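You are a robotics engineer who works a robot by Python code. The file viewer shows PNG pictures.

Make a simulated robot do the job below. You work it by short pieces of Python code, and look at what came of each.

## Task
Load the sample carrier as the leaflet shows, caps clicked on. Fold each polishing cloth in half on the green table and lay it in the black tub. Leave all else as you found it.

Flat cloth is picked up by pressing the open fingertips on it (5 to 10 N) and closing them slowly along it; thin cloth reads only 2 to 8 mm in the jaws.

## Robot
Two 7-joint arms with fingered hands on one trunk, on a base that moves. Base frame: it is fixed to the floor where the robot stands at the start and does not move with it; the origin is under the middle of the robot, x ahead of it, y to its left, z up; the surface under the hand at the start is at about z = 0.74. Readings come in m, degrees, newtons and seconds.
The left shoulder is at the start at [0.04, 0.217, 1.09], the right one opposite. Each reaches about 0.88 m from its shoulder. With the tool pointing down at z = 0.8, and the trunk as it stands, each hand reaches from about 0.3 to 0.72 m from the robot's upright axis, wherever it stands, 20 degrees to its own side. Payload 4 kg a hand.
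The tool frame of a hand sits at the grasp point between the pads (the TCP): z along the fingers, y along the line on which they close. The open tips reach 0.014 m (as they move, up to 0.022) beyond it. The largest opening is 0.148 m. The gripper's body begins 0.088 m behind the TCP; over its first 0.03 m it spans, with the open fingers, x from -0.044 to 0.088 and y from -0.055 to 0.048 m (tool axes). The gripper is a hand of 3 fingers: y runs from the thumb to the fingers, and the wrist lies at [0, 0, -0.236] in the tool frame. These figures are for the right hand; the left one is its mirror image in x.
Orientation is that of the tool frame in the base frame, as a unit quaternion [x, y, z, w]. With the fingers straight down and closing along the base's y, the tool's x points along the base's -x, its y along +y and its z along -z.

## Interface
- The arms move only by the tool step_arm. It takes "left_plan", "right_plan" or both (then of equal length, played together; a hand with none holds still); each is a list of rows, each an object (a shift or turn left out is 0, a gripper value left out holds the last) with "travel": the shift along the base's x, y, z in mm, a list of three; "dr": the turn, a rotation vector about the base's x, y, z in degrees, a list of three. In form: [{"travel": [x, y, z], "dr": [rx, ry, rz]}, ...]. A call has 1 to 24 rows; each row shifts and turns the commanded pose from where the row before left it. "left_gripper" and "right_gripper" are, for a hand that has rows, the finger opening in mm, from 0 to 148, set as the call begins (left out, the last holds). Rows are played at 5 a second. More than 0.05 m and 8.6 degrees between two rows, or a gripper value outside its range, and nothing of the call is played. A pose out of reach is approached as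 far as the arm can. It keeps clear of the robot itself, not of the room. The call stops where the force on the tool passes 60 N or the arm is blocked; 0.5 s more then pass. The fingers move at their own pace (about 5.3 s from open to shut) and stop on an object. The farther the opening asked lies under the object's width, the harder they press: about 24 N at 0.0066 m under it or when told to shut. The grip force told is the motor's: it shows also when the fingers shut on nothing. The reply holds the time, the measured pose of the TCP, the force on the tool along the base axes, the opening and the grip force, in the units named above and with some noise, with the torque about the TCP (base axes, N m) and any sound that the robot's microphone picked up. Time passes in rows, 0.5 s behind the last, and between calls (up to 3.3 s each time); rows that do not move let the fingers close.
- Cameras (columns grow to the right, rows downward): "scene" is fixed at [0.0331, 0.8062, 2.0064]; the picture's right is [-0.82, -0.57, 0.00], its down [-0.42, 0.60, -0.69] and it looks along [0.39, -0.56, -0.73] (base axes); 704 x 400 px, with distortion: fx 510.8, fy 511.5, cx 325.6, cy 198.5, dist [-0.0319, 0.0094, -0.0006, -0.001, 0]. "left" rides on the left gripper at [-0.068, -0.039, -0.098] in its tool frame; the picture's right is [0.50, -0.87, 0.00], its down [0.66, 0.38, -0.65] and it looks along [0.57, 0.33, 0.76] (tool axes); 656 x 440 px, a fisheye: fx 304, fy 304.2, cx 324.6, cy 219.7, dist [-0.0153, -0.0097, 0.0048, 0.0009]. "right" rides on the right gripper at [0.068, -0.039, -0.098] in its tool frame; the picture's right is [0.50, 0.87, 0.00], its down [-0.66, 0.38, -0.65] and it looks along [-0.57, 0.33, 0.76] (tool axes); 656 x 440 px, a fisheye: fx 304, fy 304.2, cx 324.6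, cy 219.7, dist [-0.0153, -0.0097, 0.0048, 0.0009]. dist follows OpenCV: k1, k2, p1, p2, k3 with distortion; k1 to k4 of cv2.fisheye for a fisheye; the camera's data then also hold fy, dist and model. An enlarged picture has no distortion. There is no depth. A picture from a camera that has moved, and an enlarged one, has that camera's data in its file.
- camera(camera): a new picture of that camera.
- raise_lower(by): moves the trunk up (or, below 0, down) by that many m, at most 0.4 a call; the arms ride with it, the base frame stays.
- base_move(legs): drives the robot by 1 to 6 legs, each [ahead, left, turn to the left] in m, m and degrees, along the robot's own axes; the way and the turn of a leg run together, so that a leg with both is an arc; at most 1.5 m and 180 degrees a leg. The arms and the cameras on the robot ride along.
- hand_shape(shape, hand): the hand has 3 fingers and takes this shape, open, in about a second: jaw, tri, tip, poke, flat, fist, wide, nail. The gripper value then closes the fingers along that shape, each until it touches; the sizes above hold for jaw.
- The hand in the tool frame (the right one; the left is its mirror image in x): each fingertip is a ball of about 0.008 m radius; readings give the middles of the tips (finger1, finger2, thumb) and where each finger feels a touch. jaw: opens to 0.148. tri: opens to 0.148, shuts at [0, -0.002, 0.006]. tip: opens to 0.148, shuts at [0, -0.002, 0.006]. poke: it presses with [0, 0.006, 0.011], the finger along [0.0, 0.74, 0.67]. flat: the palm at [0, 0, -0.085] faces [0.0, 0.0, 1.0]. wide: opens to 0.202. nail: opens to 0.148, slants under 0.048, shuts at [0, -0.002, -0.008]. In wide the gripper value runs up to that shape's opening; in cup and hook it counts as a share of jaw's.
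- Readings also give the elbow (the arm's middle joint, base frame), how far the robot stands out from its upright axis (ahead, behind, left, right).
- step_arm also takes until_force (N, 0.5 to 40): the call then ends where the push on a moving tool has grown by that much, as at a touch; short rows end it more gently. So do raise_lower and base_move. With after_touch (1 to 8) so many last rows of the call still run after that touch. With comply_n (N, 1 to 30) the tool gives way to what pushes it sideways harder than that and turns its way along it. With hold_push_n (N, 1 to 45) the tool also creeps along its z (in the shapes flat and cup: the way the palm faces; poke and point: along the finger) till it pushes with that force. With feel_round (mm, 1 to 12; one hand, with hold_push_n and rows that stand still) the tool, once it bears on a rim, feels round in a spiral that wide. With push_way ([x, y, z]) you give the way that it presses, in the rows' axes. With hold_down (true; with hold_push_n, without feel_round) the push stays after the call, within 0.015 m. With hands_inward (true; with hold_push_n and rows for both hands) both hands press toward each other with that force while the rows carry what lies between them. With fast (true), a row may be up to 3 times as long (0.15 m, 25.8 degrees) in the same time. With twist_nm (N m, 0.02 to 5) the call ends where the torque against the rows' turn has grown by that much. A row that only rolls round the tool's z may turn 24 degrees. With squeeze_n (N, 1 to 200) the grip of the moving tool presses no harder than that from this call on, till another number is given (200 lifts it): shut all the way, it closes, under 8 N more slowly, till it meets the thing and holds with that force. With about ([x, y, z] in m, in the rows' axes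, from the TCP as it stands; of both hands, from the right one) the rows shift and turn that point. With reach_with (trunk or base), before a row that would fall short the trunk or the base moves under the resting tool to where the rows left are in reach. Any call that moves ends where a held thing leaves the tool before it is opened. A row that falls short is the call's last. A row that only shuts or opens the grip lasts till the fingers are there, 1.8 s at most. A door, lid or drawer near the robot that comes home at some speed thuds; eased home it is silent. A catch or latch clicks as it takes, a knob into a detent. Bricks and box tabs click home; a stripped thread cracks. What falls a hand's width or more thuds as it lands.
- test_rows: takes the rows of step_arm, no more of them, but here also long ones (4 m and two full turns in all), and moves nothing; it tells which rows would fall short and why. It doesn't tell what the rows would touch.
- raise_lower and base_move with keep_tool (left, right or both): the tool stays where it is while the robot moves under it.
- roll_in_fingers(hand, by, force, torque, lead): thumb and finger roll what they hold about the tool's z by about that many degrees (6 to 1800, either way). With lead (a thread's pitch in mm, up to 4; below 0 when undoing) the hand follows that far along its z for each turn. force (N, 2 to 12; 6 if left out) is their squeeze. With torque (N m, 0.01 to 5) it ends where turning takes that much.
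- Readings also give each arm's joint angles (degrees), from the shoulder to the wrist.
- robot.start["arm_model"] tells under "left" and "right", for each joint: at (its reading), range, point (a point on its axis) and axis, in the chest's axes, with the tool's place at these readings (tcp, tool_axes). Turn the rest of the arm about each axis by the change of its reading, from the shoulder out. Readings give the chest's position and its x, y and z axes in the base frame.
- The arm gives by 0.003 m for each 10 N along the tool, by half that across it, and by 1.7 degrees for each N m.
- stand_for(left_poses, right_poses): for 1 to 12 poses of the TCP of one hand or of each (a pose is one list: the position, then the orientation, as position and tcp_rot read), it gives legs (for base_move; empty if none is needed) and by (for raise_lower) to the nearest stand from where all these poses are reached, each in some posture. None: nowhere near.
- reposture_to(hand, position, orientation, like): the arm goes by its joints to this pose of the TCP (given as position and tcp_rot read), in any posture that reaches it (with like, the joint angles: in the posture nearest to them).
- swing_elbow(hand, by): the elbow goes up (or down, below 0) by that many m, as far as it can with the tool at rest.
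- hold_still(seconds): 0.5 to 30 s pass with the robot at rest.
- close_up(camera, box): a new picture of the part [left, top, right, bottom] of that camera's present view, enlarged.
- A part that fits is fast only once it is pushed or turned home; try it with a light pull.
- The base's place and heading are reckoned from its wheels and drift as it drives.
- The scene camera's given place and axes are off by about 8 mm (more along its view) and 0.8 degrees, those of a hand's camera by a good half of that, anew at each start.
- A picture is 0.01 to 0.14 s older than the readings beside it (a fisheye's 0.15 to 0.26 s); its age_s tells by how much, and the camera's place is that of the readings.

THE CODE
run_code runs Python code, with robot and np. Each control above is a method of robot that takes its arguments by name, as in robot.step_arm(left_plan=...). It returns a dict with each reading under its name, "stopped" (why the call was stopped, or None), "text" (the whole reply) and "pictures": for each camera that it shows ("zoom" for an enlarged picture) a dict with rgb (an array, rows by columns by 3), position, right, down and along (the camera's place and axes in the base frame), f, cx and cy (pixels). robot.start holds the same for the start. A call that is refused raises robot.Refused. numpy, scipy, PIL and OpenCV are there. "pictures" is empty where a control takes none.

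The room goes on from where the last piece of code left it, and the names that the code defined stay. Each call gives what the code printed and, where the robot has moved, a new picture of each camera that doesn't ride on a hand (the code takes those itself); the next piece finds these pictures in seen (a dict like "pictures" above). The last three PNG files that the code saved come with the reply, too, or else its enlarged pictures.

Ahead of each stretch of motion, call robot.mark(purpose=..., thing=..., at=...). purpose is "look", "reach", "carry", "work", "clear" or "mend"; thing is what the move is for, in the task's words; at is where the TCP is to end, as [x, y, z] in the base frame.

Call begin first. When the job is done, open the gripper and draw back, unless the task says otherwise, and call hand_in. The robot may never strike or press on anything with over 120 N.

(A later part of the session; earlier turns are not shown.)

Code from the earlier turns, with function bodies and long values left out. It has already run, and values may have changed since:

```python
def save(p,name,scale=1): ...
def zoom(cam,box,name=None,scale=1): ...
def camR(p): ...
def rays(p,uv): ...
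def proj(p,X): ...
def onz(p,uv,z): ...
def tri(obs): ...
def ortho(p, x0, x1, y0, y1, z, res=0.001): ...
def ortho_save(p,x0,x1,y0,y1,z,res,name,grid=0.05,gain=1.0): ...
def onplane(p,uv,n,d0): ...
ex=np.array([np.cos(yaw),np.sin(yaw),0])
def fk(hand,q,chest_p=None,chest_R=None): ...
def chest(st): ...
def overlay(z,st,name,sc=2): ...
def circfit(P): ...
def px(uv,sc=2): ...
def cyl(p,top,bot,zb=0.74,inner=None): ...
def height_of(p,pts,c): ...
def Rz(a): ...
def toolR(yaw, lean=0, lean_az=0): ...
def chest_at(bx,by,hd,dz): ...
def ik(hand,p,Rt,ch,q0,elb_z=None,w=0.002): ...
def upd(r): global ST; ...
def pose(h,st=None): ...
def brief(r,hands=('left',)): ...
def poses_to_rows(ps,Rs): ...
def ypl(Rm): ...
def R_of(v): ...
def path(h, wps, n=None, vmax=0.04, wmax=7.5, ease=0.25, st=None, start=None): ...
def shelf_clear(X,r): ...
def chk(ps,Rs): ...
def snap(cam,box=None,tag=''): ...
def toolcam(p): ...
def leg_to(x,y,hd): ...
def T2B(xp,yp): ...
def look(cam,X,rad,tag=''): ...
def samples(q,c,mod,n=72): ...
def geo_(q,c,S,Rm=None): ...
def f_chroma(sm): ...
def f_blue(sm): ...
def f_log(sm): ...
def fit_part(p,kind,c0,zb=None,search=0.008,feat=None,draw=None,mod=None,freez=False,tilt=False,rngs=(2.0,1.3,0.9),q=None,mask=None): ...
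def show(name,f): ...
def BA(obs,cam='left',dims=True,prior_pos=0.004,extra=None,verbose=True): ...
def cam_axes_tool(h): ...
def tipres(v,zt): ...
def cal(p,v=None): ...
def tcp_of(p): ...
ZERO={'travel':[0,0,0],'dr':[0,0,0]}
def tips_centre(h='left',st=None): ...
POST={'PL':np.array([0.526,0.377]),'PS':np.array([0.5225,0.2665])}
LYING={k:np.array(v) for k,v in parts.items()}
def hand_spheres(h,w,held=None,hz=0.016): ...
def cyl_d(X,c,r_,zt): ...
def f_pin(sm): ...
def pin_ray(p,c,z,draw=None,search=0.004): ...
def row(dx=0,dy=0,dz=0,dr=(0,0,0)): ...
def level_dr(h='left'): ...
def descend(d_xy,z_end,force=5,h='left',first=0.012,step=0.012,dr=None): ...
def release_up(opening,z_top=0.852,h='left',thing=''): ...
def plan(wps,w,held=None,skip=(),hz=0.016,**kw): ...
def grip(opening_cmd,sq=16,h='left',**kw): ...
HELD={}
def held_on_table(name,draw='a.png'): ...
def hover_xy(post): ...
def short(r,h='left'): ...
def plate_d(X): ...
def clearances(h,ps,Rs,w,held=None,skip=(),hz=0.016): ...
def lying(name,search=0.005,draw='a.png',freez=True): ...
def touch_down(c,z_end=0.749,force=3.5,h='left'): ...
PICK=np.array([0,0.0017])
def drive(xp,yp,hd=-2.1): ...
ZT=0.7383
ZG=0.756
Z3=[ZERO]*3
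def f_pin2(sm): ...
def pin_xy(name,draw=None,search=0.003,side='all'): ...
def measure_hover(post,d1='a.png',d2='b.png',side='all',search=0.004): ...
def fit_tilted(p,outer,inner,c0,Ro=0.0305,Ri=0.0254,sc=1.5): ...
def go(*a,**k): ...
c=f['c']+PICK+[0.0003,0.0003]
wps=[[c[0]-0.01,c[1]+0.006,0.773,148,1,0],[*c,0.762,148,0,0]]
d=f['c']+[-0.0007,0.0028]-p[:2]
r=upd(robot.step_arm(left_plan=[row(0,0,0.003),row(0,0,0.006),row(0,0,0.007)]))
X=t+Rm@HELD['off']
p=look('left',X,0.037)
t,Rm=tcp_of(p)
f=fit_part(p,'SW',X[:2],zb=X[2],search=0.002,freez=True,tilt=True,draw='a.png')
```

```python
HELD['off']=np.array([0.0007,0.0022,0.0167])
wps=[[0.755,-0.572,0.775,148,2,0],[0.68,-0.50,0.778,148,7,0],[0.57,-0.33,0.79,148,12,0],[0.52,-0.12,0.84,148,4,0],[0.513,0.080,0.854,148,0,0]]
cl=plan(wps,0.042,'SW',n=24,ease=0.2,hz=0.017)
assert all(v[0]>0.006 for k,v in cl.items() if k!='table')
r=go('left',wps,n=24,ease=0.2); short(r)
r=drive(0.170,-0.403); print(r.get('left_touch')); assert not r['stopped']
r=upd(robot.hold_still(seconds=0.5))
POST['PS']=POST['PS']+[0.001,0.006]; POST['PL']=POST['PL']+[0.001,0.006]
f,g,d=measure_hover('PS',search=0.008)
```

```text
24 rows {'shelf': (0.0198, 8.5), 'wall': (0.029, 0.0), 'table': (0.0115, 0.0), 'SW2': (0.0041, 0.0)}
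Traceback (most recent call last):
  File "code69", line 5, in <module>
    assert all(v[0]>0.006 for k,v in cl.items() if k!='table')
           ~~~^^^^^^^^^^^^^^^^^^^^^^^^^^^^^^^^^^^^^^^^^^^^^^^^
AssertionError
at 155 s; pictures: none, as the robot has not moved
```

```python
LYING.pop('SW2')
r=go('left',wps,n=24,ease=0.2); short(r)
r=drive(0.170,-0.403); print(r.get('left_touch')); assert not r['stopped']
r=upd(robot.hold_still(seconds=0.5))
POST['PS']=POST['PS']+[0.001,0.006]; POST['PL']=POST['PL']+[0.001,0.006]
f,g,d=measure_hover('PS',search=0.008)
```

```text
rows 24 clear 0.020
t 161.1 | p [0.5135, 0.0801, 0.8542] ypl [148.2   0.1  -0.1] F [-1.0, 0.1, 0.5] w 0.0366 g 8.1 | elbow [0.27, -0.023, 0.994] q [93.1, 84.7, -69.7, 67.5, -156.9, 145.2, -16.4] chest z 0.9798 base [0.1418, -0.5978, -2.3] []
leg [0.0061, 0.1892, 0.2]
t 163.3 | p [0.5265, 0.2663, 0.8545] ypl [148.3   0.1  -0.1] F [-0.6, -0.2, -0.5] w 0.0374 g 8.0 | elbow [0.283, 0.163, 0.994] q [93.1, 84.7, -69.7, 67.5, -156.9, 145.3, -16.4] chest z 0.9798 base [0.1628, -0.4124, -2.1] []
[[-0.0186, 0.0114, 0.0073], [0.0184, 0.0096, 0.0069], [0.0, -0.0188, 0.0084]]
held [0.526  0.2637] z 0.8371 tilt [0.3 0.6] n 135 / 240 rms 0.14
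expected [0.526  0.2643 0.8376]
PS [0.5177 0.2804] z 0.8283 tilt [0. 0.] n 57 / 120 rms 0.19
correction mm [-8.3302 16.6973]
at 164 s; pictures: scene, a.png, b.png
```

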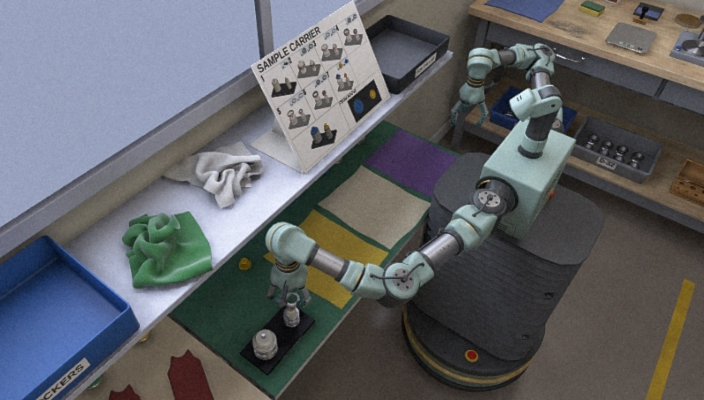

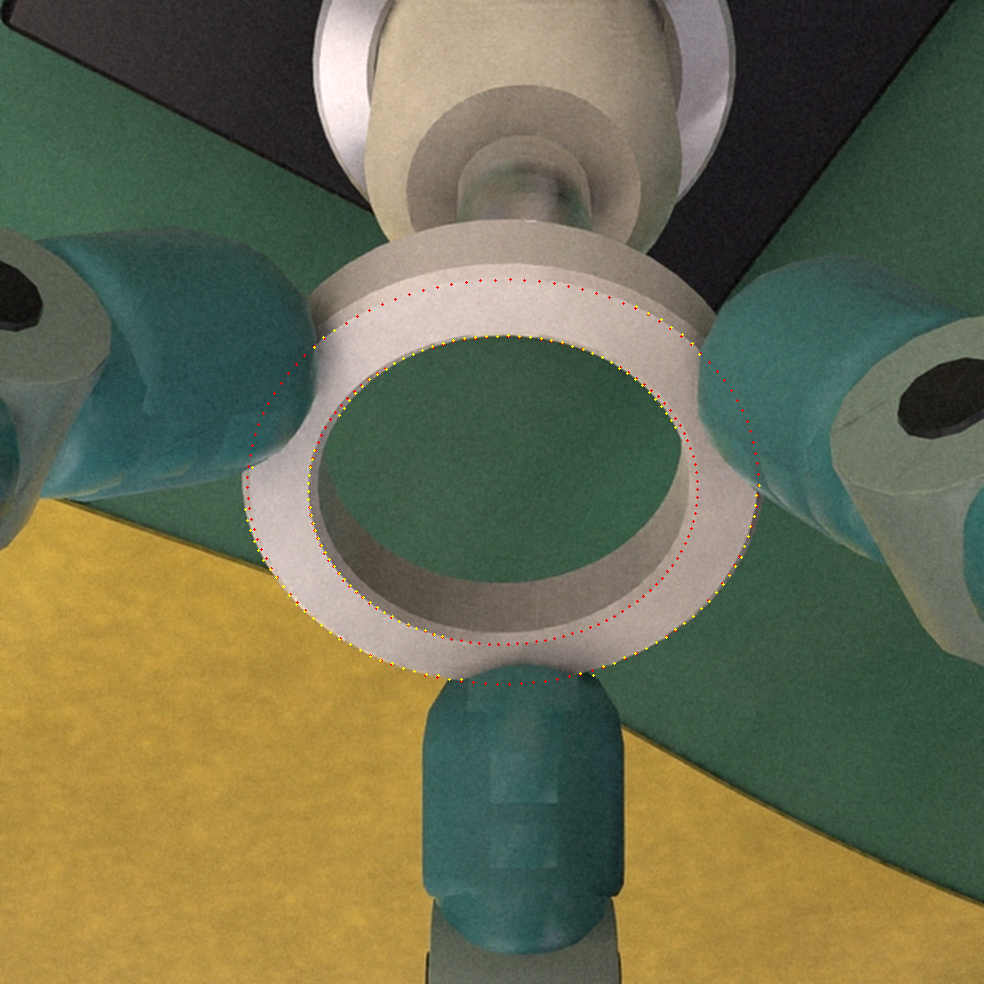

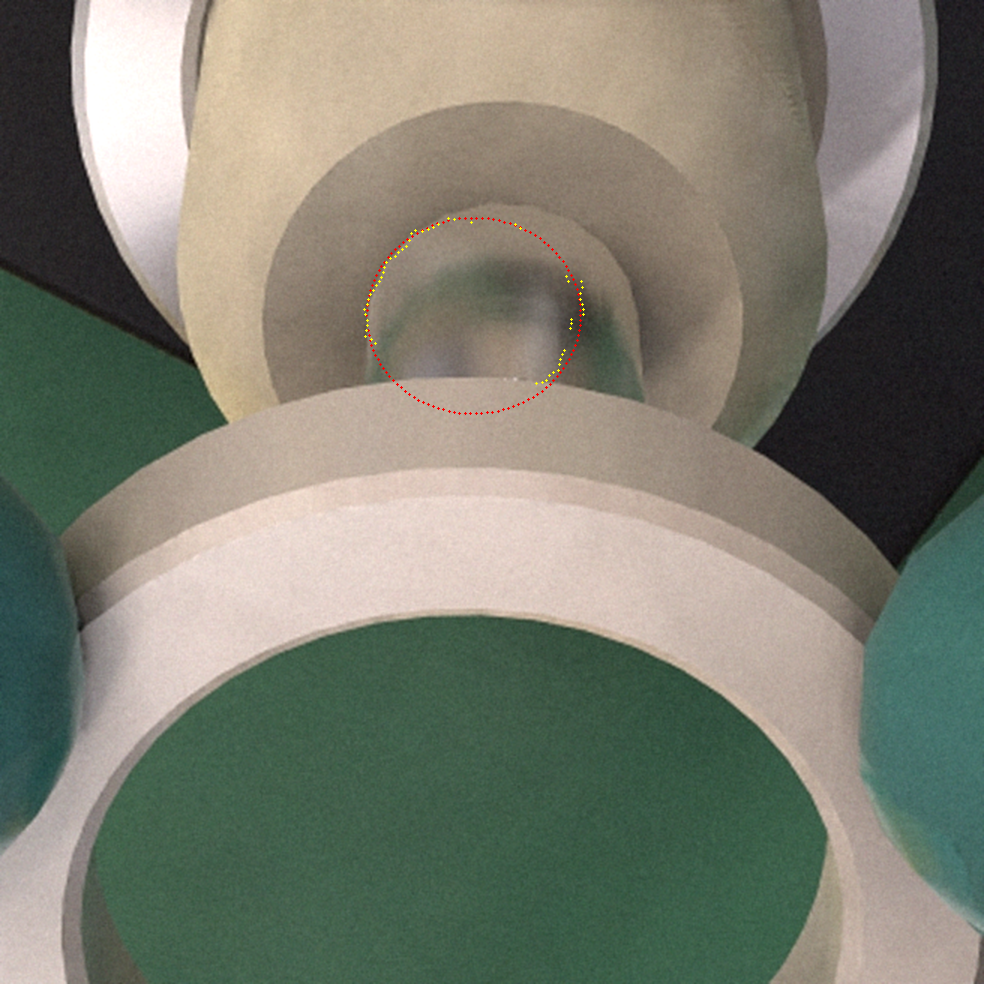

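```python
m=circfit(onz(cal(g['p']),px([[263,325],[320,178],[410,117],[500,101],[600,118],[690,186],[742,320],[725,405]],1.5),0.8152)); print(m)
POST['PS']=m[0]; d=m[0]-f['c']; p=pose('left')[0]; print(d)
robot.mark(purpose='carry',thing='second small spacer onto the small post',at=[*(p[:2]+d),0.809])
r=upd(robot.step_arm(left_plan=[row(d[0]*.55,d[1]*.55,-0.002),row(d[0]*.4,d[1]*.4,-0.006),row(d[0]*.05,d[1]*.05,-0.008),row(0,0,0.8335-p[2]+0.016)]+Z3[:2])); short(r); assert not r['stopped']
f,g,d=measure_hover('PS',search=0.002)
```

```text
(array([0.5223, 0.2745]), np.float64(0.010461040557746281), np.float64(5.946330886770243e-05))
[-0.0037  0.0108]
t 165.1 | p [0.5231, 0.2776, 0.8337] ypl [148.3   0.1  -0.1] F [0.3, -0.3, 0.5] w 0.0366 g 8.0 | elbow [0.278, 0.164, 0.99] q [88.7, 85.6, -68.9, 66.2, -150.6, 137.9, -12.8] chest z 0.9798 base [0.1628, -0.4125, -2.1] []
held [0.5225 0.2749] z 0.8166 tilt [ 0.4 -0.4] n 133 / 240 rms 0.14
expected [0.5226 0.2754 0.817 ]
PS [0.5219 0.2753] z 0.8283 tilt [0. 0.] n 120 / 120 rms 0.06
correction mm [-0.6126  0.4101]
at 165 s; pictures: scene, a.png, b.png
```

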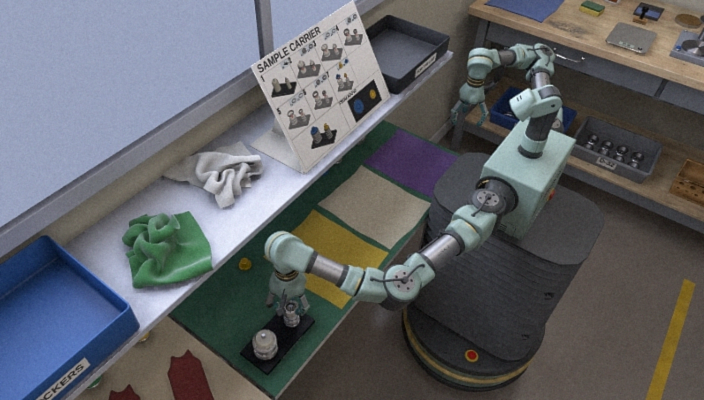

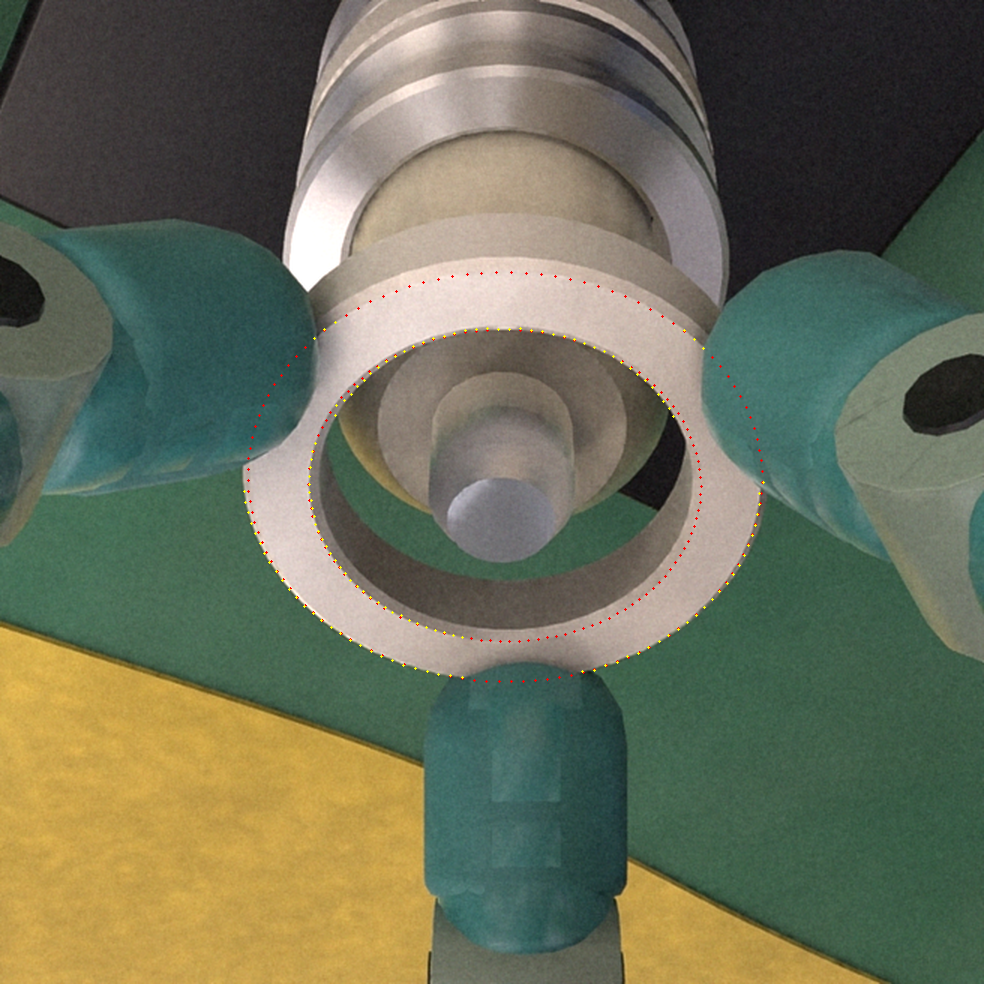

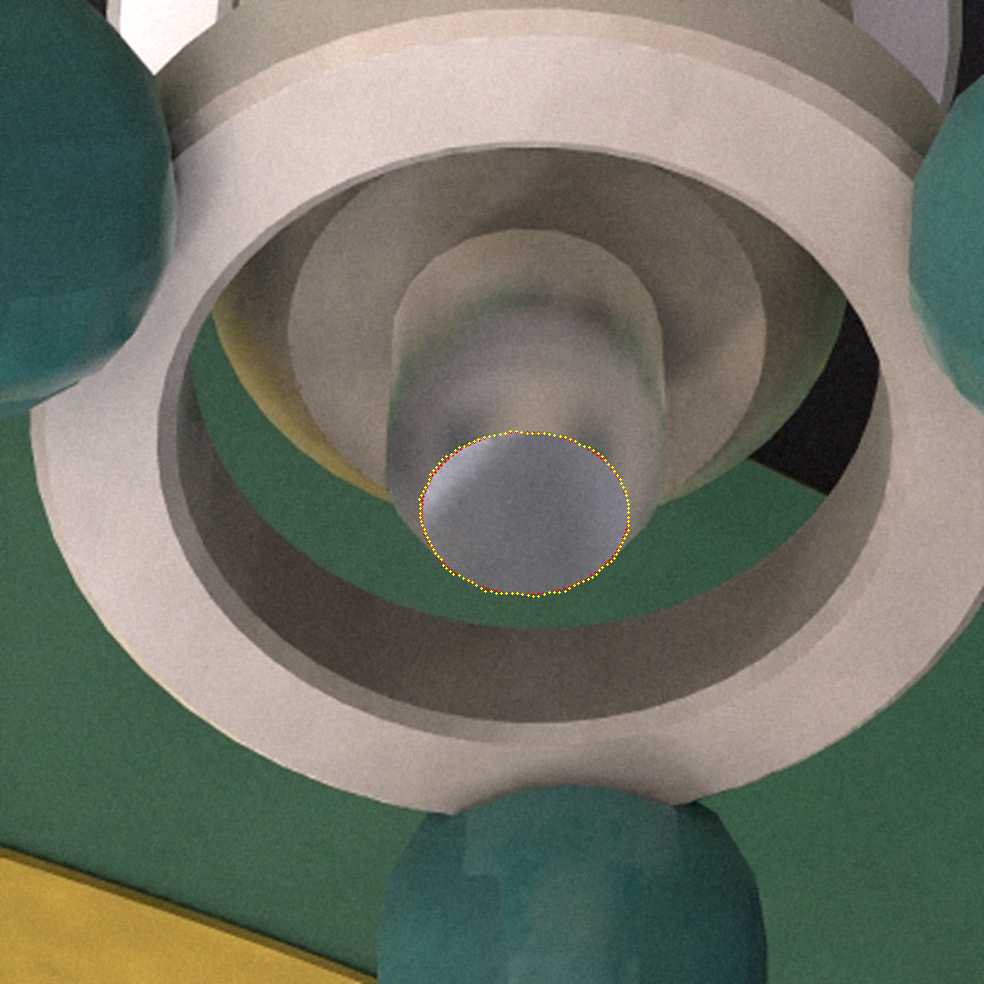

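```python
def ease_down(d,z_end,force,drift=(-0.012,0.025),step=0.003):
    p=pose('left')[0]; rem=p[2]-0.002-z_end; n=int(np.ceil(rem/step)); s=rem/n
    return upd(robot.step_arm(left_plan=[row(d[0],d[1],-0.002)]+[row(drift[0]*s,drift[1]*s,-s)]*n,until_force=force))
POST['PL']=POST['PL']+(g['c']-np.array([0.5242,0.2724])); POST['PS']=g['c'].copy()
r=ease_down(d,0.8055,4.5); short(r); print(r.get('left_touch'))
save(look('left',[*POST['PS'],0.80],0.04),'a.png',1.5)
```

```text
t 167.5 | p [0.522, 0.2783, 0.8083] ypl [148.3   0.2  -0.1] F [0.3, 0.1, 4.9] w 0.0374 g 7.6 | elbow [0.27, 0.165, 0.986] q [83.4, 86.9, -69.0, 67.4, -142.2, 129.0, -6.2] chest z 0.9798 base [0.1628, -0.4125, -2.1] []
[[-0.0193, 0.011, 0.0061], [0.0177, 0.0104, 0.0063], [-0.0001, -0.0193, 0.0064]]
at 168 s; pictures: scene, a.png
```

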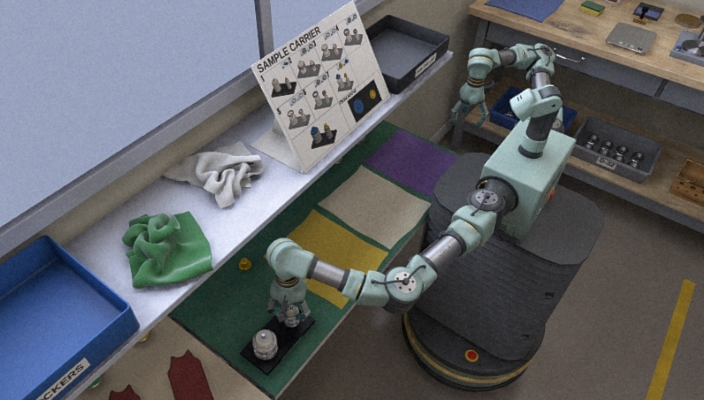

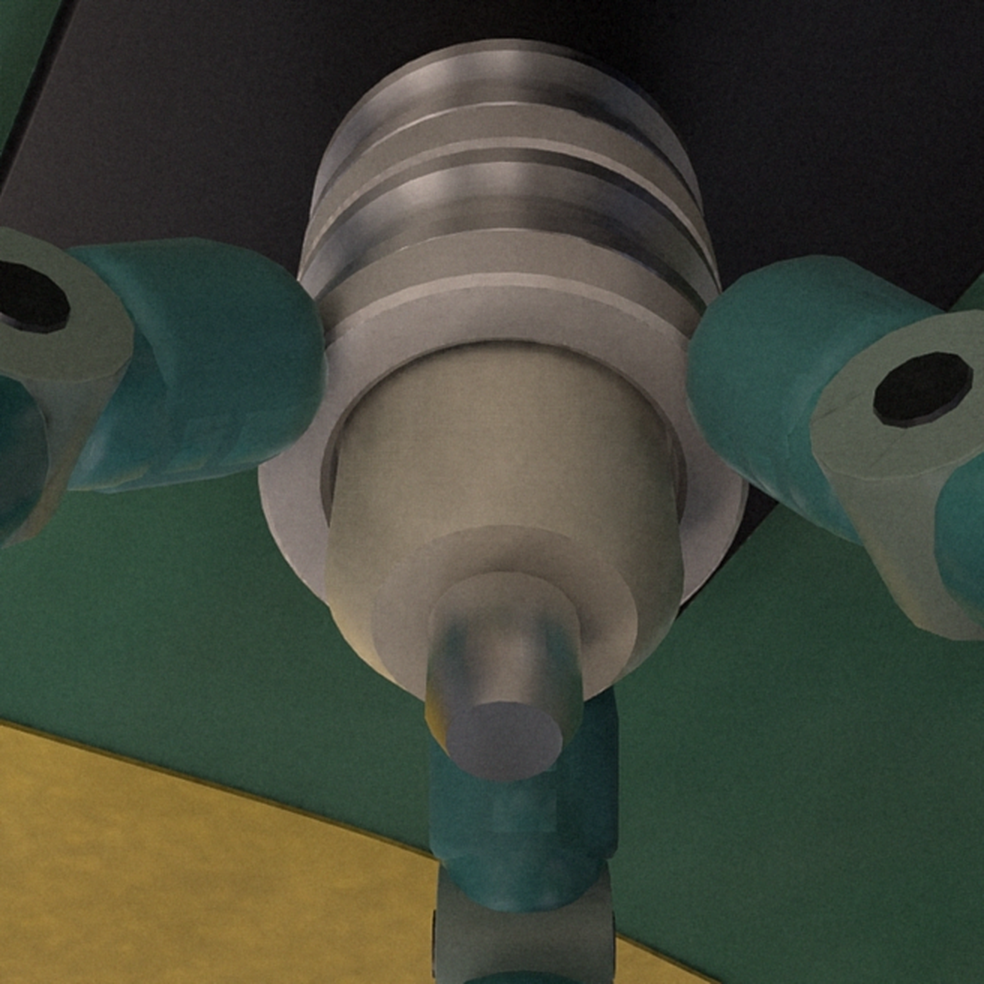

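```python
r=release_up(58,0.850,thing='second small spacer'); short(r); assert not r['stopped']
LYING['SS3']=np.array([0.8046,-0.3497]); LYING['BC']=np.array([0.8186,-0.2705]); LYING['YC']=np.array([0.760,0.2025]); LYING['LS3']=np.array([0.810,-0.482])
c=LYING['SS3']+PICK
wps=[[0.535,0.16,0.845,148,6,0],[0.60,-0.06,0.787,148,14,0],[0.70,-0.29,0.778,148,5,0],[c[0]-0.03,c[1]+0.003,0.779,148,0,0],[c[0]-0.003,c[1],0.776,148,0,0]]
cl=plan(wps,0.058,n=22,ease=0.2)
assert all(v[0]>0.006 for k,v in cl.items())
robot.mark(purpose='reach',thing='third small steel ring',at=[*c,ZG])
r=go('left',wps,n=22,ease=0.2,extra=Z3[:2]); short(r)
f=lying('SS3',search=0.008,draw='b.png',freez=False)
assert np.linalg.norm(f['c']-c)<0.008 and f['n']>100
r=go('left',[[*(f['c']+PICK),ZG,148,0,0]],n=4); short(r)
r=grip(20,sq=16); short(r); f=held_on_table('SS3'); LYING.pop('SS3')
f=lying('LS3',search=0.012,draw='c.png',freez=False)
```

```text
t 170.3 | p [0.522, 0.2785, 0.847] ypl [148.4   0.1  -0.1] F [-0.3, 0.3, -0.5] w 0.0581 g 0.1 | elbow [0.281, 0.163, 0.993] q [91.0, 85.0, -68.3, 65.2, -155.7, 142.8, -17.1] chest z 0.9798 base [0.1628, -0.4125, -2.1] []
22 rows {'shelf': (0.02, 20.0), 'wall': (0.0162, 22.0), 'table': (0.0201, 15.0), 'PS': (0.0093, 2.0), 'SS3': (0.0104, 21.2), 'BC': (0.009, 21.8)}
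rows 24 clear 0.020
t 176.1 | p [0.8019, -0.3476, 0.7767] ypl [148.1   0.2   0.2] F [-0.5, 0.0, 0.0] w 0.0585 g 0.1 | elbow [0.575, -0.179, 0.99] q [90.6, 9.4, -83.1, 50.6, -133.8, 117.6, 61.7] chest z 0.9814 base [0.1628, -0.4125, -2.1] []
SS3 [ 0.805 -0.349] z 0.7383 tilt [0. 0.] n 169 / 200 rms 0.26
rows 4 clear 0.022
t 177.4 | p [0.8049, -0.3476, 0.756] ypl [147.5  -0.4  -0.1] F [-0.2, 0.1, 0.2] w 0.0585 g 0.1 | elbow [0.575, -0.184, 0.978] q [88.7, 8.6, -83.1, 48.3, -133.6, 115.5, 60.6] chest z 0.9814 base [0.1628, -0.4125, -2.1] []
t 178.5 | p [0.8051, -0.3472, 0.7552] ypl [147.6  -0.4  -0.1] F [-0.2, -0.3, 0.1] w 0.0392 g 15.8 | elbow [0.575, -0.184, 0.977] q [88.7, 8.6, -83.1, 48.3, -133.6, 115.5, 60.7] chest z 0.9813 base [0.1628, -0.4125, -2.1] []
SS3 [ 0.806  -0.3495] z 0.7384 tilt [0. 0.] n 151 / 196 rms 0.18
in the tool frame [0.002  0.0013 0.0169] tips (array([0.0005, 0.    ]), np.float64(0.02523993237349422), array([0.0056, 0.006 , 0.0046])) touch [[-0.0175, 0.0091, 0.0052], [0.0178, 0.0105, 0.0048], [0.0001, -0.0207, 0.0049]]
LS3 [ 0.8085 -0.4934] z 0.7383 tilt [0. 0.] n 160 / 174 rms 0.32
at 179 s; pictures: scene, b.png, a.png, c.png
```

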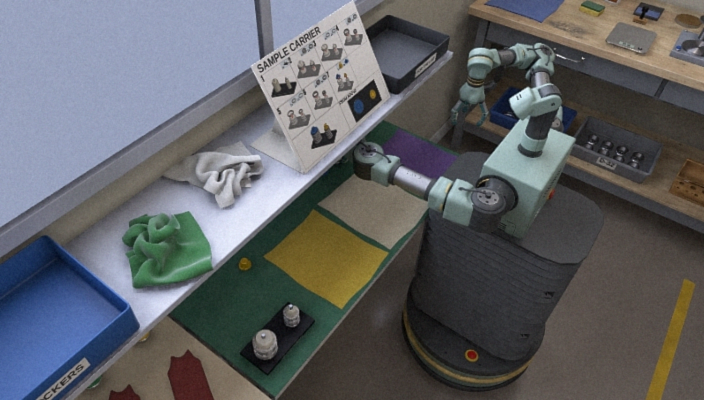

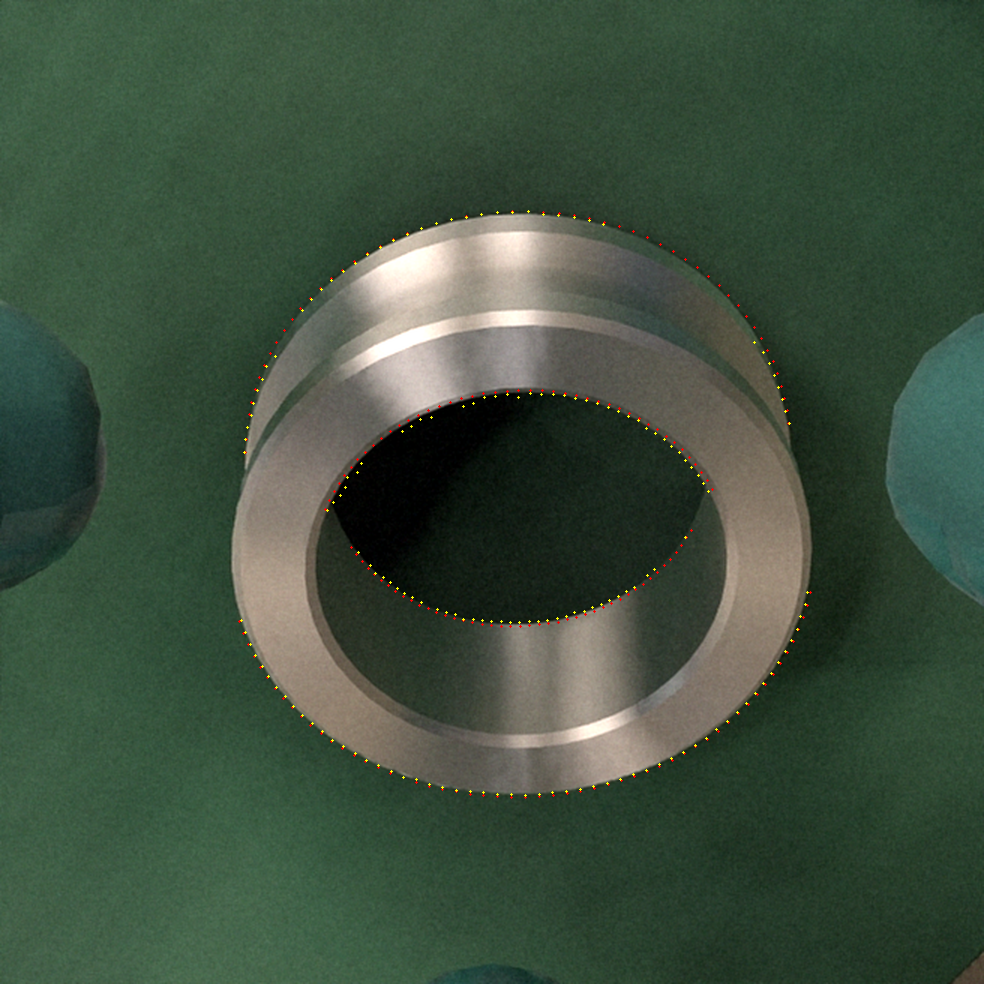

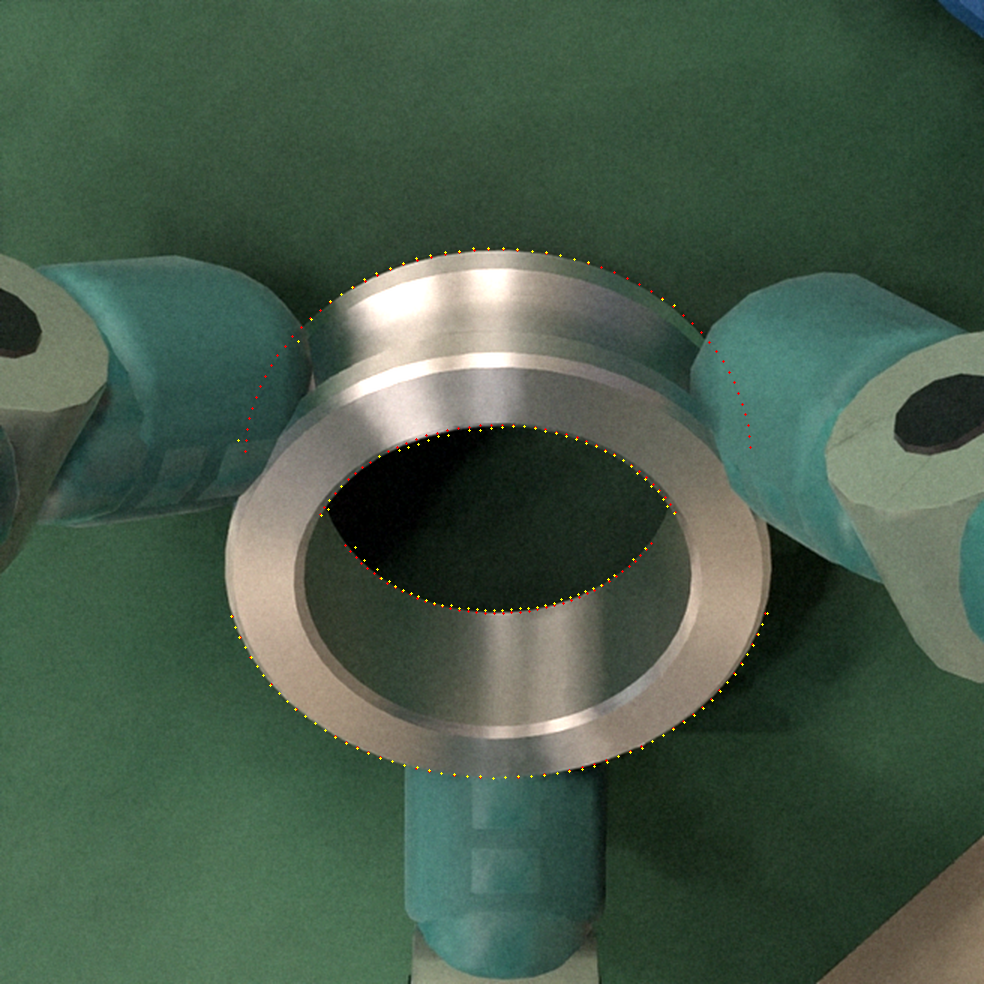

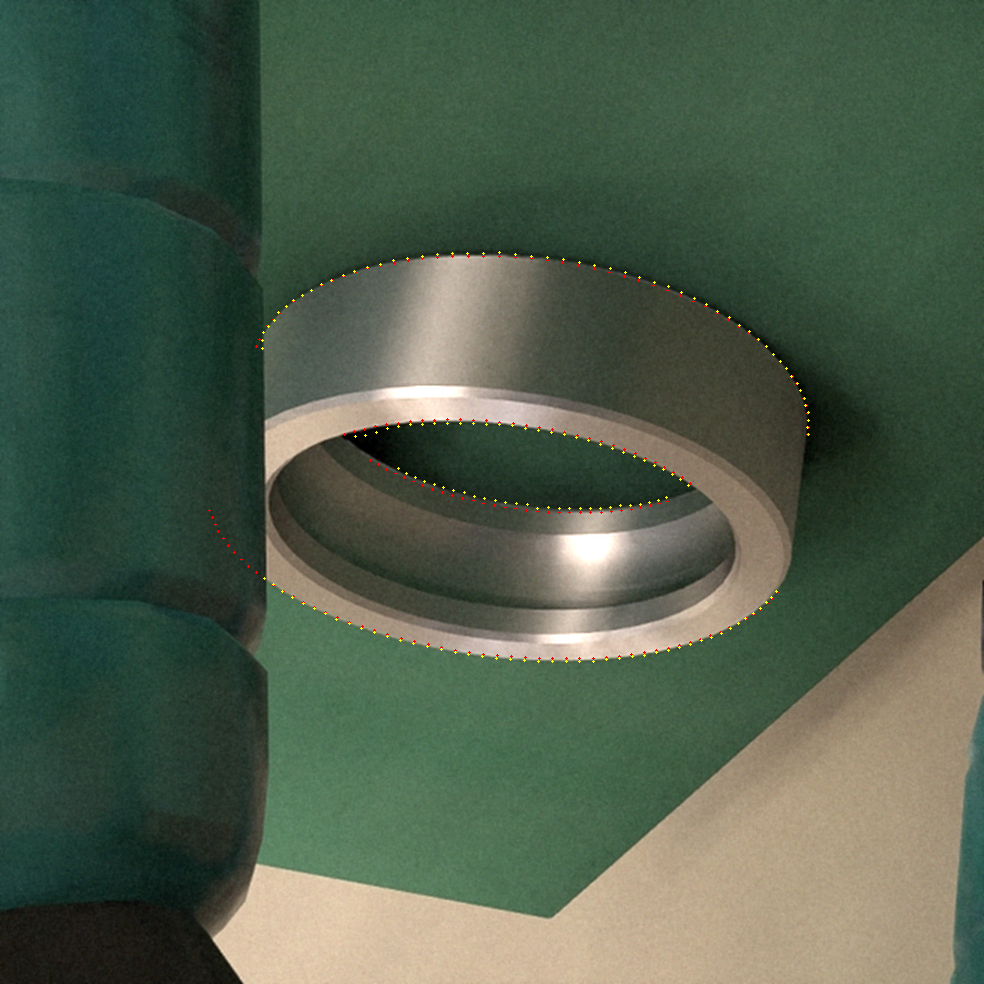

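```python
LYING['LS3']=f['c'].copy(); X=onz(cal(f['p']),px([[983,541],[553,917],[260,864]],1.5),ZT); print('wall',X,X@ex,'LS3',np.r_[f['c'],0]@ex)
c=hover_xy('PS')
wps=[[0.785,-0.347,0.777,148,2,0],[0.69,-0.27,0.781,148,7,0],[0.59,-0.04,0.795,148,15,0],[0.535,0.17,0.853,148,5,0],[c[0],c[1]-0.006,0.856,148,0,0]]
ps,Rs=path('left',wps,n=22,ease=0.15); cl=clearances('left',ps,Rs,0.042,'SS',hz=0.017); print(cl,np.linalg.norm(np.diff(ps,axis=0),axis=1).max())
assert all(v[0]>0.006 for k,v in cl.items() if k!='table')
robot.mark(purpose='carry',thing='third small steel ring onto the small post',at=[*c,0.817])
r=go('left',wps,n=22,ease=0.15,extra=[row(0,0.005,-0.004),row(0,0.001,-0.006)]); short(r)
p=pose('left')[0]
r=upd(robot.step_arm(left_plan=[row(c[0]-p[0],c[1]-p[1],-0.006),row(0,0,0.8345-p[2]+0.006)]+Z3[:2])); short(r); assert not r['stopped']
f,g,d=measure_hover('PS',search=0.002)
```

```text
wall [[ 0.8679 -0.4998  0.7383]
 [ 0.8631 -0.6592  0.7383]
 [ 0.8134 -0.6583  0.7383]] [0.8857 0.8867 0.837 ] LS3 0.8260413368003667
{'shelf': (0.0178, 9.0), 'wall': (0.0111, 0.0), 'table': (-0.0007, 0.0), 'PS': (0.0073, 20.8), 'BC': (0.0071, 0.0)} 0.03769114451830427
rows 24 clear 0.018
t 184.5 | p [0.5208, 0.2775, 0.8461] ypl [148.4   0.   -0. ] F [-0.3, -0.1, 0.1] w 0.0389 g 16.3 | elbow [0.28, 0.163, 0.99] q [85.7, 85.2, -62.6, 66.1, -156.9, 143.7, -17.2] chest z 0.98 base [0.1628, -0.4125, -2.1] []
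t 185.4 | p [0.521, 0.2767, 0.8345] ypl [148.5  -0.   -0.1] F [-0.1, -0.6, 0.0] w 0.0389 g 16.5 | elbow [0.276, 0.164, 0.988] q [82.6, 85.8, -62.0, 67.0, -152.4, 139.4, -13.4] chest z 0.98 base [0.1628, -0.4125, -2.1] []
held [0.522  0.2746] z 0.8178 tilt [ 0.7 -0.3] n 173 / 240 rms 0.16
expected [0.522  0.2745 0.8176]
PS [0.5217 0.2755] z 0.8283 tilt [0. 0.] n 120 / 120 rms 0.05
correction mm [-0.339  0.955]
at 185 s; pictures: scene, a.png, b.png
```

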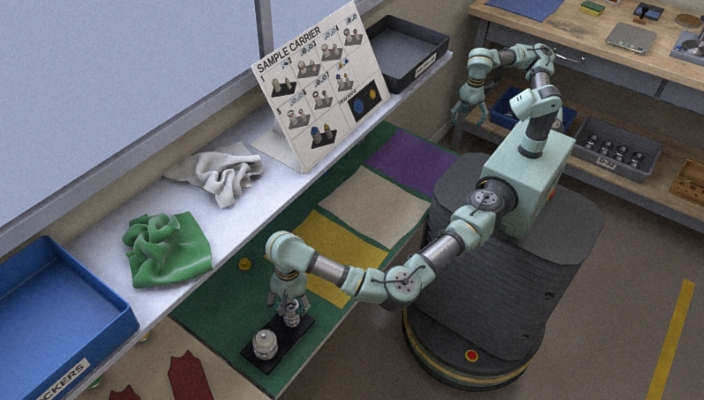

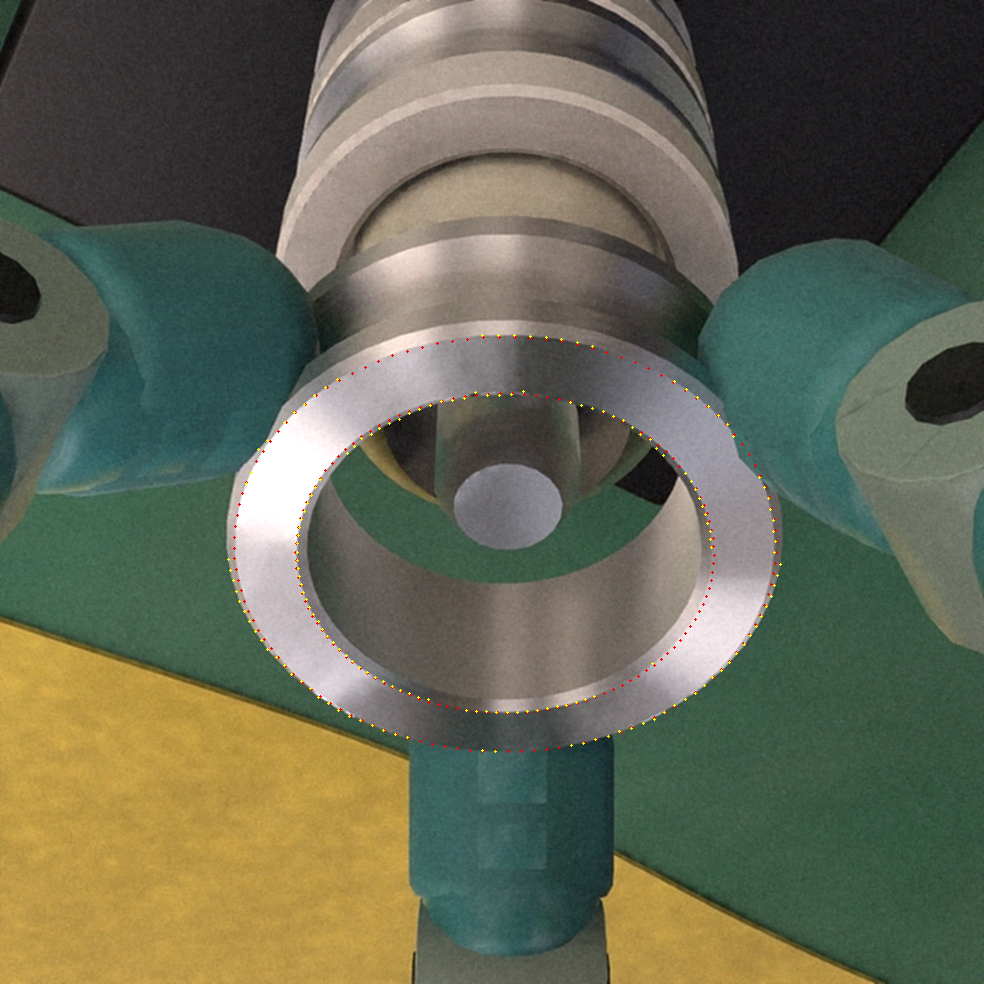

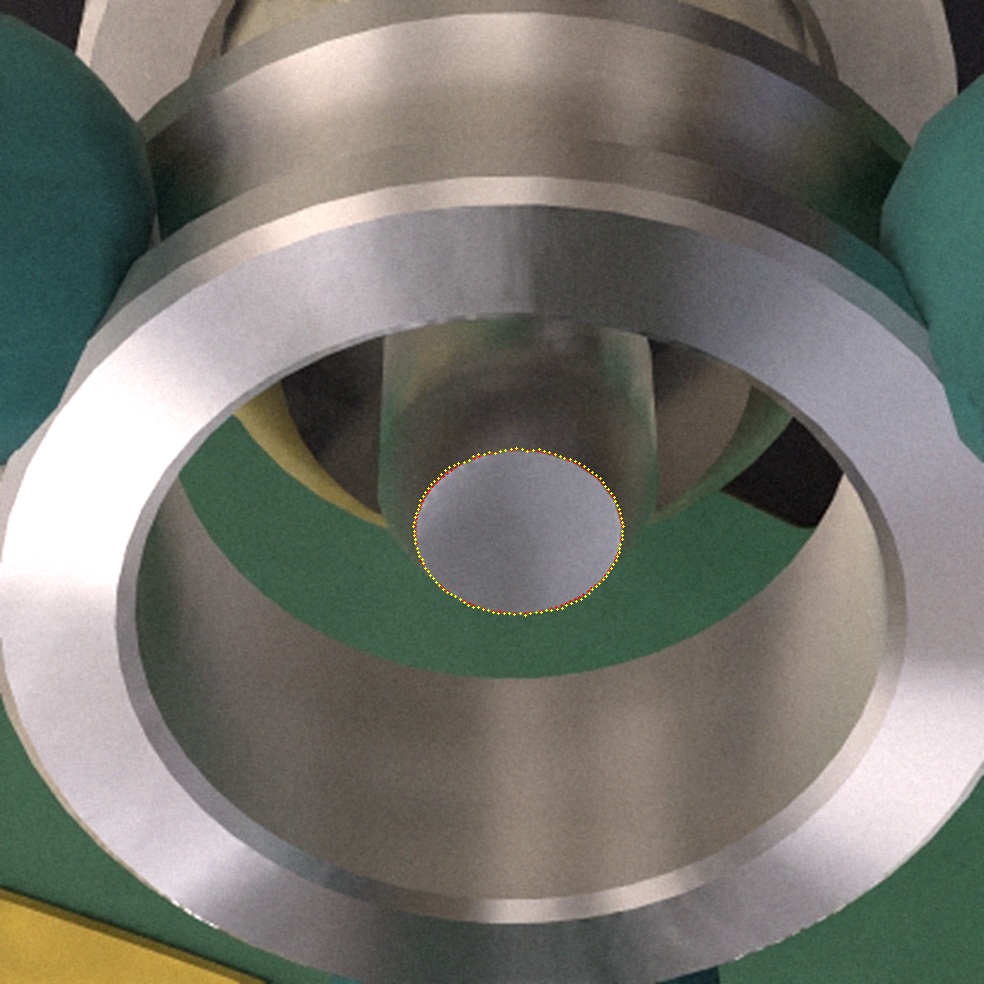

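```python
POST['PS']=g['c'].copy()
r=ease_down(d,0.8138,5); short(r)
assert r['left_position'][2]<0.819
r=release_up(76,0.852,thing='third small steel ring'); short(r); assert not r['stopped']
save(look('left',[*POST['PS'],0.80],0.04),'a.png',1.5)
robot.mark(purpose='reach',thing='third large steel ring',at=[0.808,-0.491,0.757])
r=drive(0.169,-0.562); assert not r['stopped']
f=lying('LS3',search=0.012,draw='b.png',freez=False); f=lying('BC',search=0.012,draw=None,freez=False); print(LYING)
```

```text
t 187.8 | p [0.5211, 0.2789, 0.8167] ypl [148.5   0.   -0. ] F [0.0, 0.1, 0.4] w 0.0392 g 16.1 | elbow [0.272, 0.165, 0.985] q [78.8, 86.5, -61.8, 67.2, -146.4, 133.1, -8.9] chest z 0.98 base [0.1628, -0.4125, -2.1] ["stopped in row 8 (left hand): the force on the tool changed by as much as was asked; the commanded pose now lies on the row's line, as far along as the tool got"]
t 189.9 | p [0.5207, 0.2783, 0.8518] ypl [148.5   0.1  -0. ] F [0.4, -0.1, -0.3] w 0.0759 g 0.1 | elbow [0.282, 0.163, 0.991] q [86.6, 84.8, -62.2, 65.4, -159.4, 145.8, -19.4] chest z 0.98 base [0.1628, -0.4125, -2.1] []
leg [-0.0088, -0.1557, 0.0]
t 192.0 | p [0.5074, 0.1269, 0.8511] ypl [148.6   0.3  -0.1] F [0.0, -0.5, 0.1] w 0.0759 g 0.0 | elbow [0.268, 0.011, 0.991] q [86.4, 84.8, -62.0, 65.4, -158.9, 145.4, -19.1] chest z 0.98 base [0.1455, -0.5645, -2.0] []
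LS3 [ 0.8111 -0.4863] z 0.7383 tilt [0. 0.] n 52 / 114 rms 0.34
BC [ 0.8227 -0.2668] z 0.7383 tilt [0. 0.] n 69 / 82 rms 0.19
{'LS3': array([ 0.8085, -0.4934]), 'BC': array([ 0.8186, -0.2705]), 'YC': array([0.76  , 0.2025])}
at 192 s; pictures: scene, a.png, b.png
```

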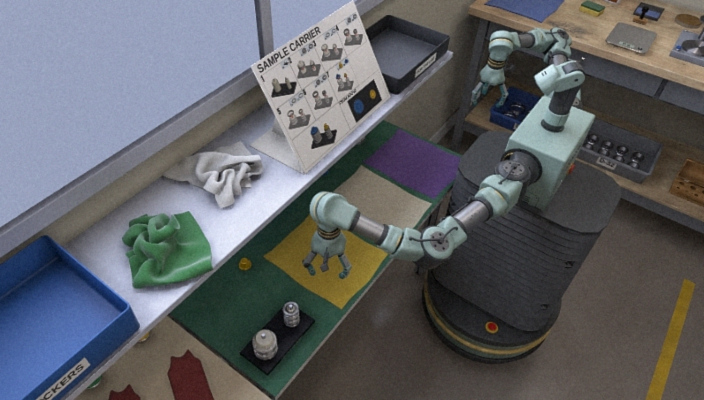

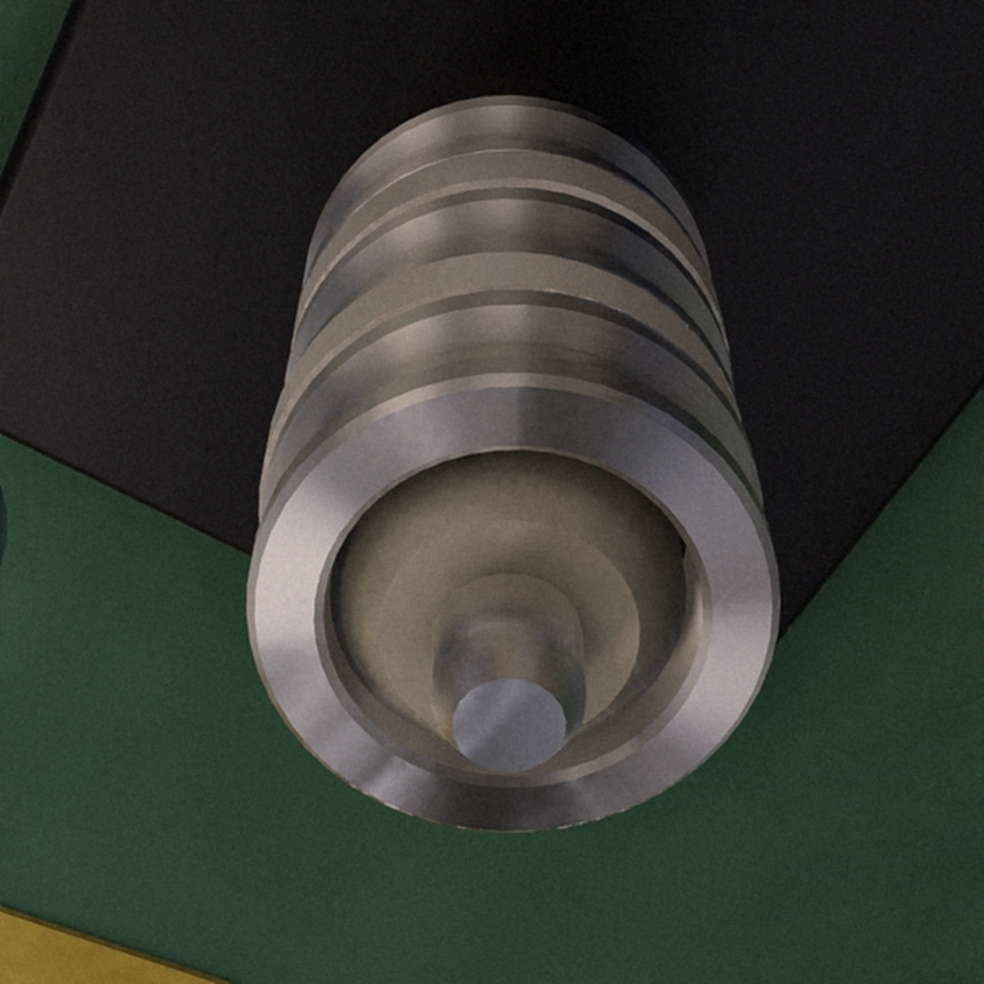

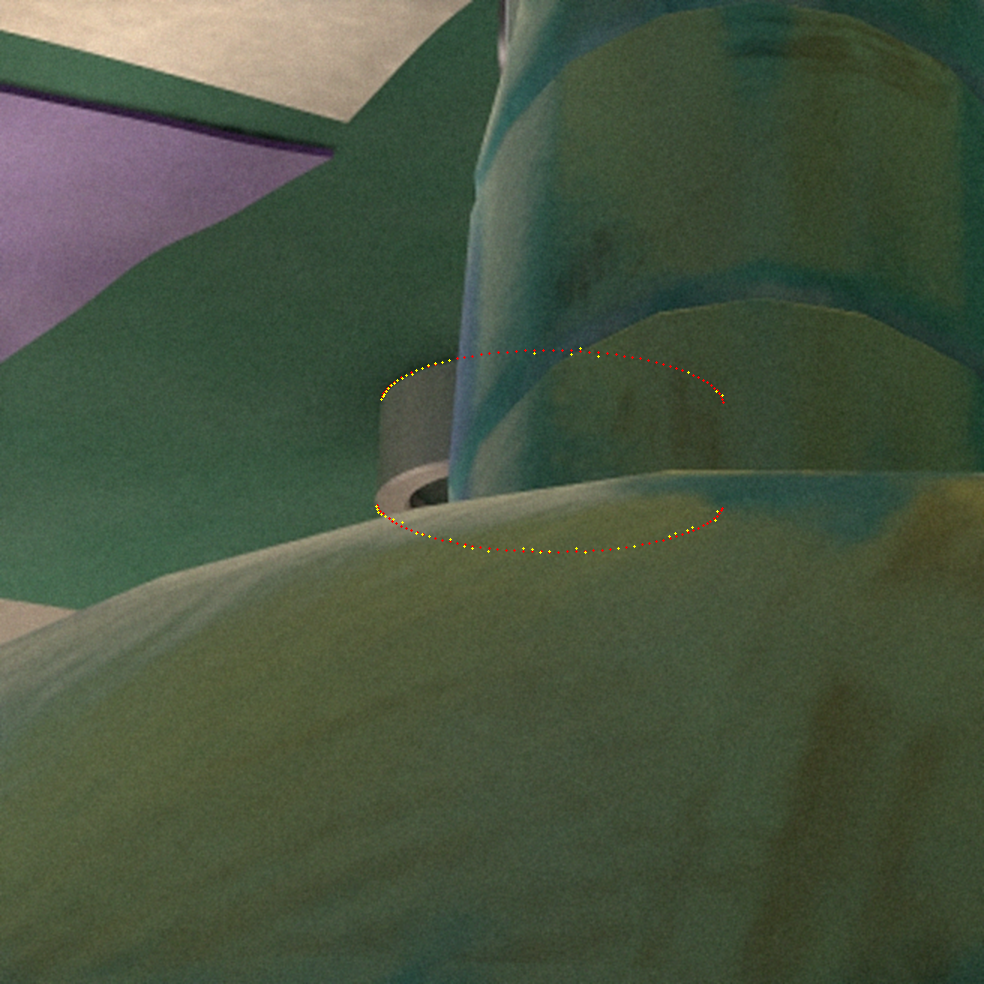

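```python
LYING['LS3']=np.array([0.811,-0.490]); LYING['BC']=np.array([0.822,-0.268]); c=LYING['LS3']+PICK
wps=[[0.52,0.0,0.838,148,5,0],[0.585,-0.20,0.786,148,13,0],[0.70,-0.42,0.779,148,6,0],[c[0]-0.04,c[1]+0.008,0.779,148,2,0],[c[0]-0.008,c[1],0.778,148,2,0]]
cl=plan(wps,0.076,n=22,ease=0.2)
assert all(v[0]>0.006 for k,v in cl.items())
r=go('left',wps,n=22,ease=0.2,extra=Z3[:2]); short(r)
f=lying('LS3',search=0.008,draw='b.png',freez=False)
assert np.linalg.norm(f['c']-c)<0.008 and f['n']>100
c=f['c']+PICK+[-0.0006,0]
r=go('left',[[c[0]-0.001,c[1],0.772,148,2,0],[*c,0.7572,148,2,0]],n=5); short(r)
r=grip(40,sq=16); short(r); f=held_on_table('LS3'); LYING.pop('LS3'); RPICK=pose('left')[1]
```

```text
22 rows {'shelf': (0.0201, 20.0), 'wall': (0.0179, 22.0), 'table': (0.0192, 14.0), 'LS3': (0.0106, 20.8)}
rows 24 clear 0.020
t 197.7 | p [0.8027, -0.4888, 0.7783] ypl [148.    1.7   0.2] F [-0.1, 0.1, 0.0] w 0.0759 g 0.1 | elbow [0.5621, -0.331, 0.984] q [89.6, 9.3, -79.2, 48.4, -138.9, 118.6, 58.2] chest z 0.98 base [0.1455, -0.5644, -2.0] []
LS3 [ 0.8094 -0.4916] z 0.7383 tilt [0. 0.] n 201 / 208 rms 0.12
rows 5 clear 0.021
t 199.2 | p [0.8089, -0.4899, 0.7571] ypl [148.1   2.   -0.2] F [-0.4, -0.2, 0.1] w 0.0759 g 0.1 | elbow [0.562, -0.337, 0.971] q [87.6, 8.3, -78.7, 45.9, -139.0, 115.6, 58.3] chest z 0.98 base [0.1455, -0.5644, -2.0] []
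t 200.6 | p [0.8087, -0.4899, 0.7565] ypl [148.1   2.   -0.2] F [-0.2, 0.2, 0.6] w 0.0551 g 16.6 | elbow [0.562, -0.337, 0.971] q [87.5, 8.4, -78.7, 46.1, -139.0, 115.6, 58.3] chest z 0.9799 base [0.1455, -0.5644, -2.0] []
LS3 [ 0.8096 -0.4922] z 0.7383 tilt [0. 0.] n 173 / 206 rms 0.13
in the tool frame [0.0015 0.002  0.0181] tips (array([-0.0001,  0.001 ]), np.float64(0.03527934380035962), array([0.0046, 0.005 , 0.0064])) touch [[-0.026, 0.0155, 0.0053], [0.027, 0.0153, 0.005], [0.0001, -0.0288, 0.0054]]
at 201 s; pictures: scene, b.png, a.png
```

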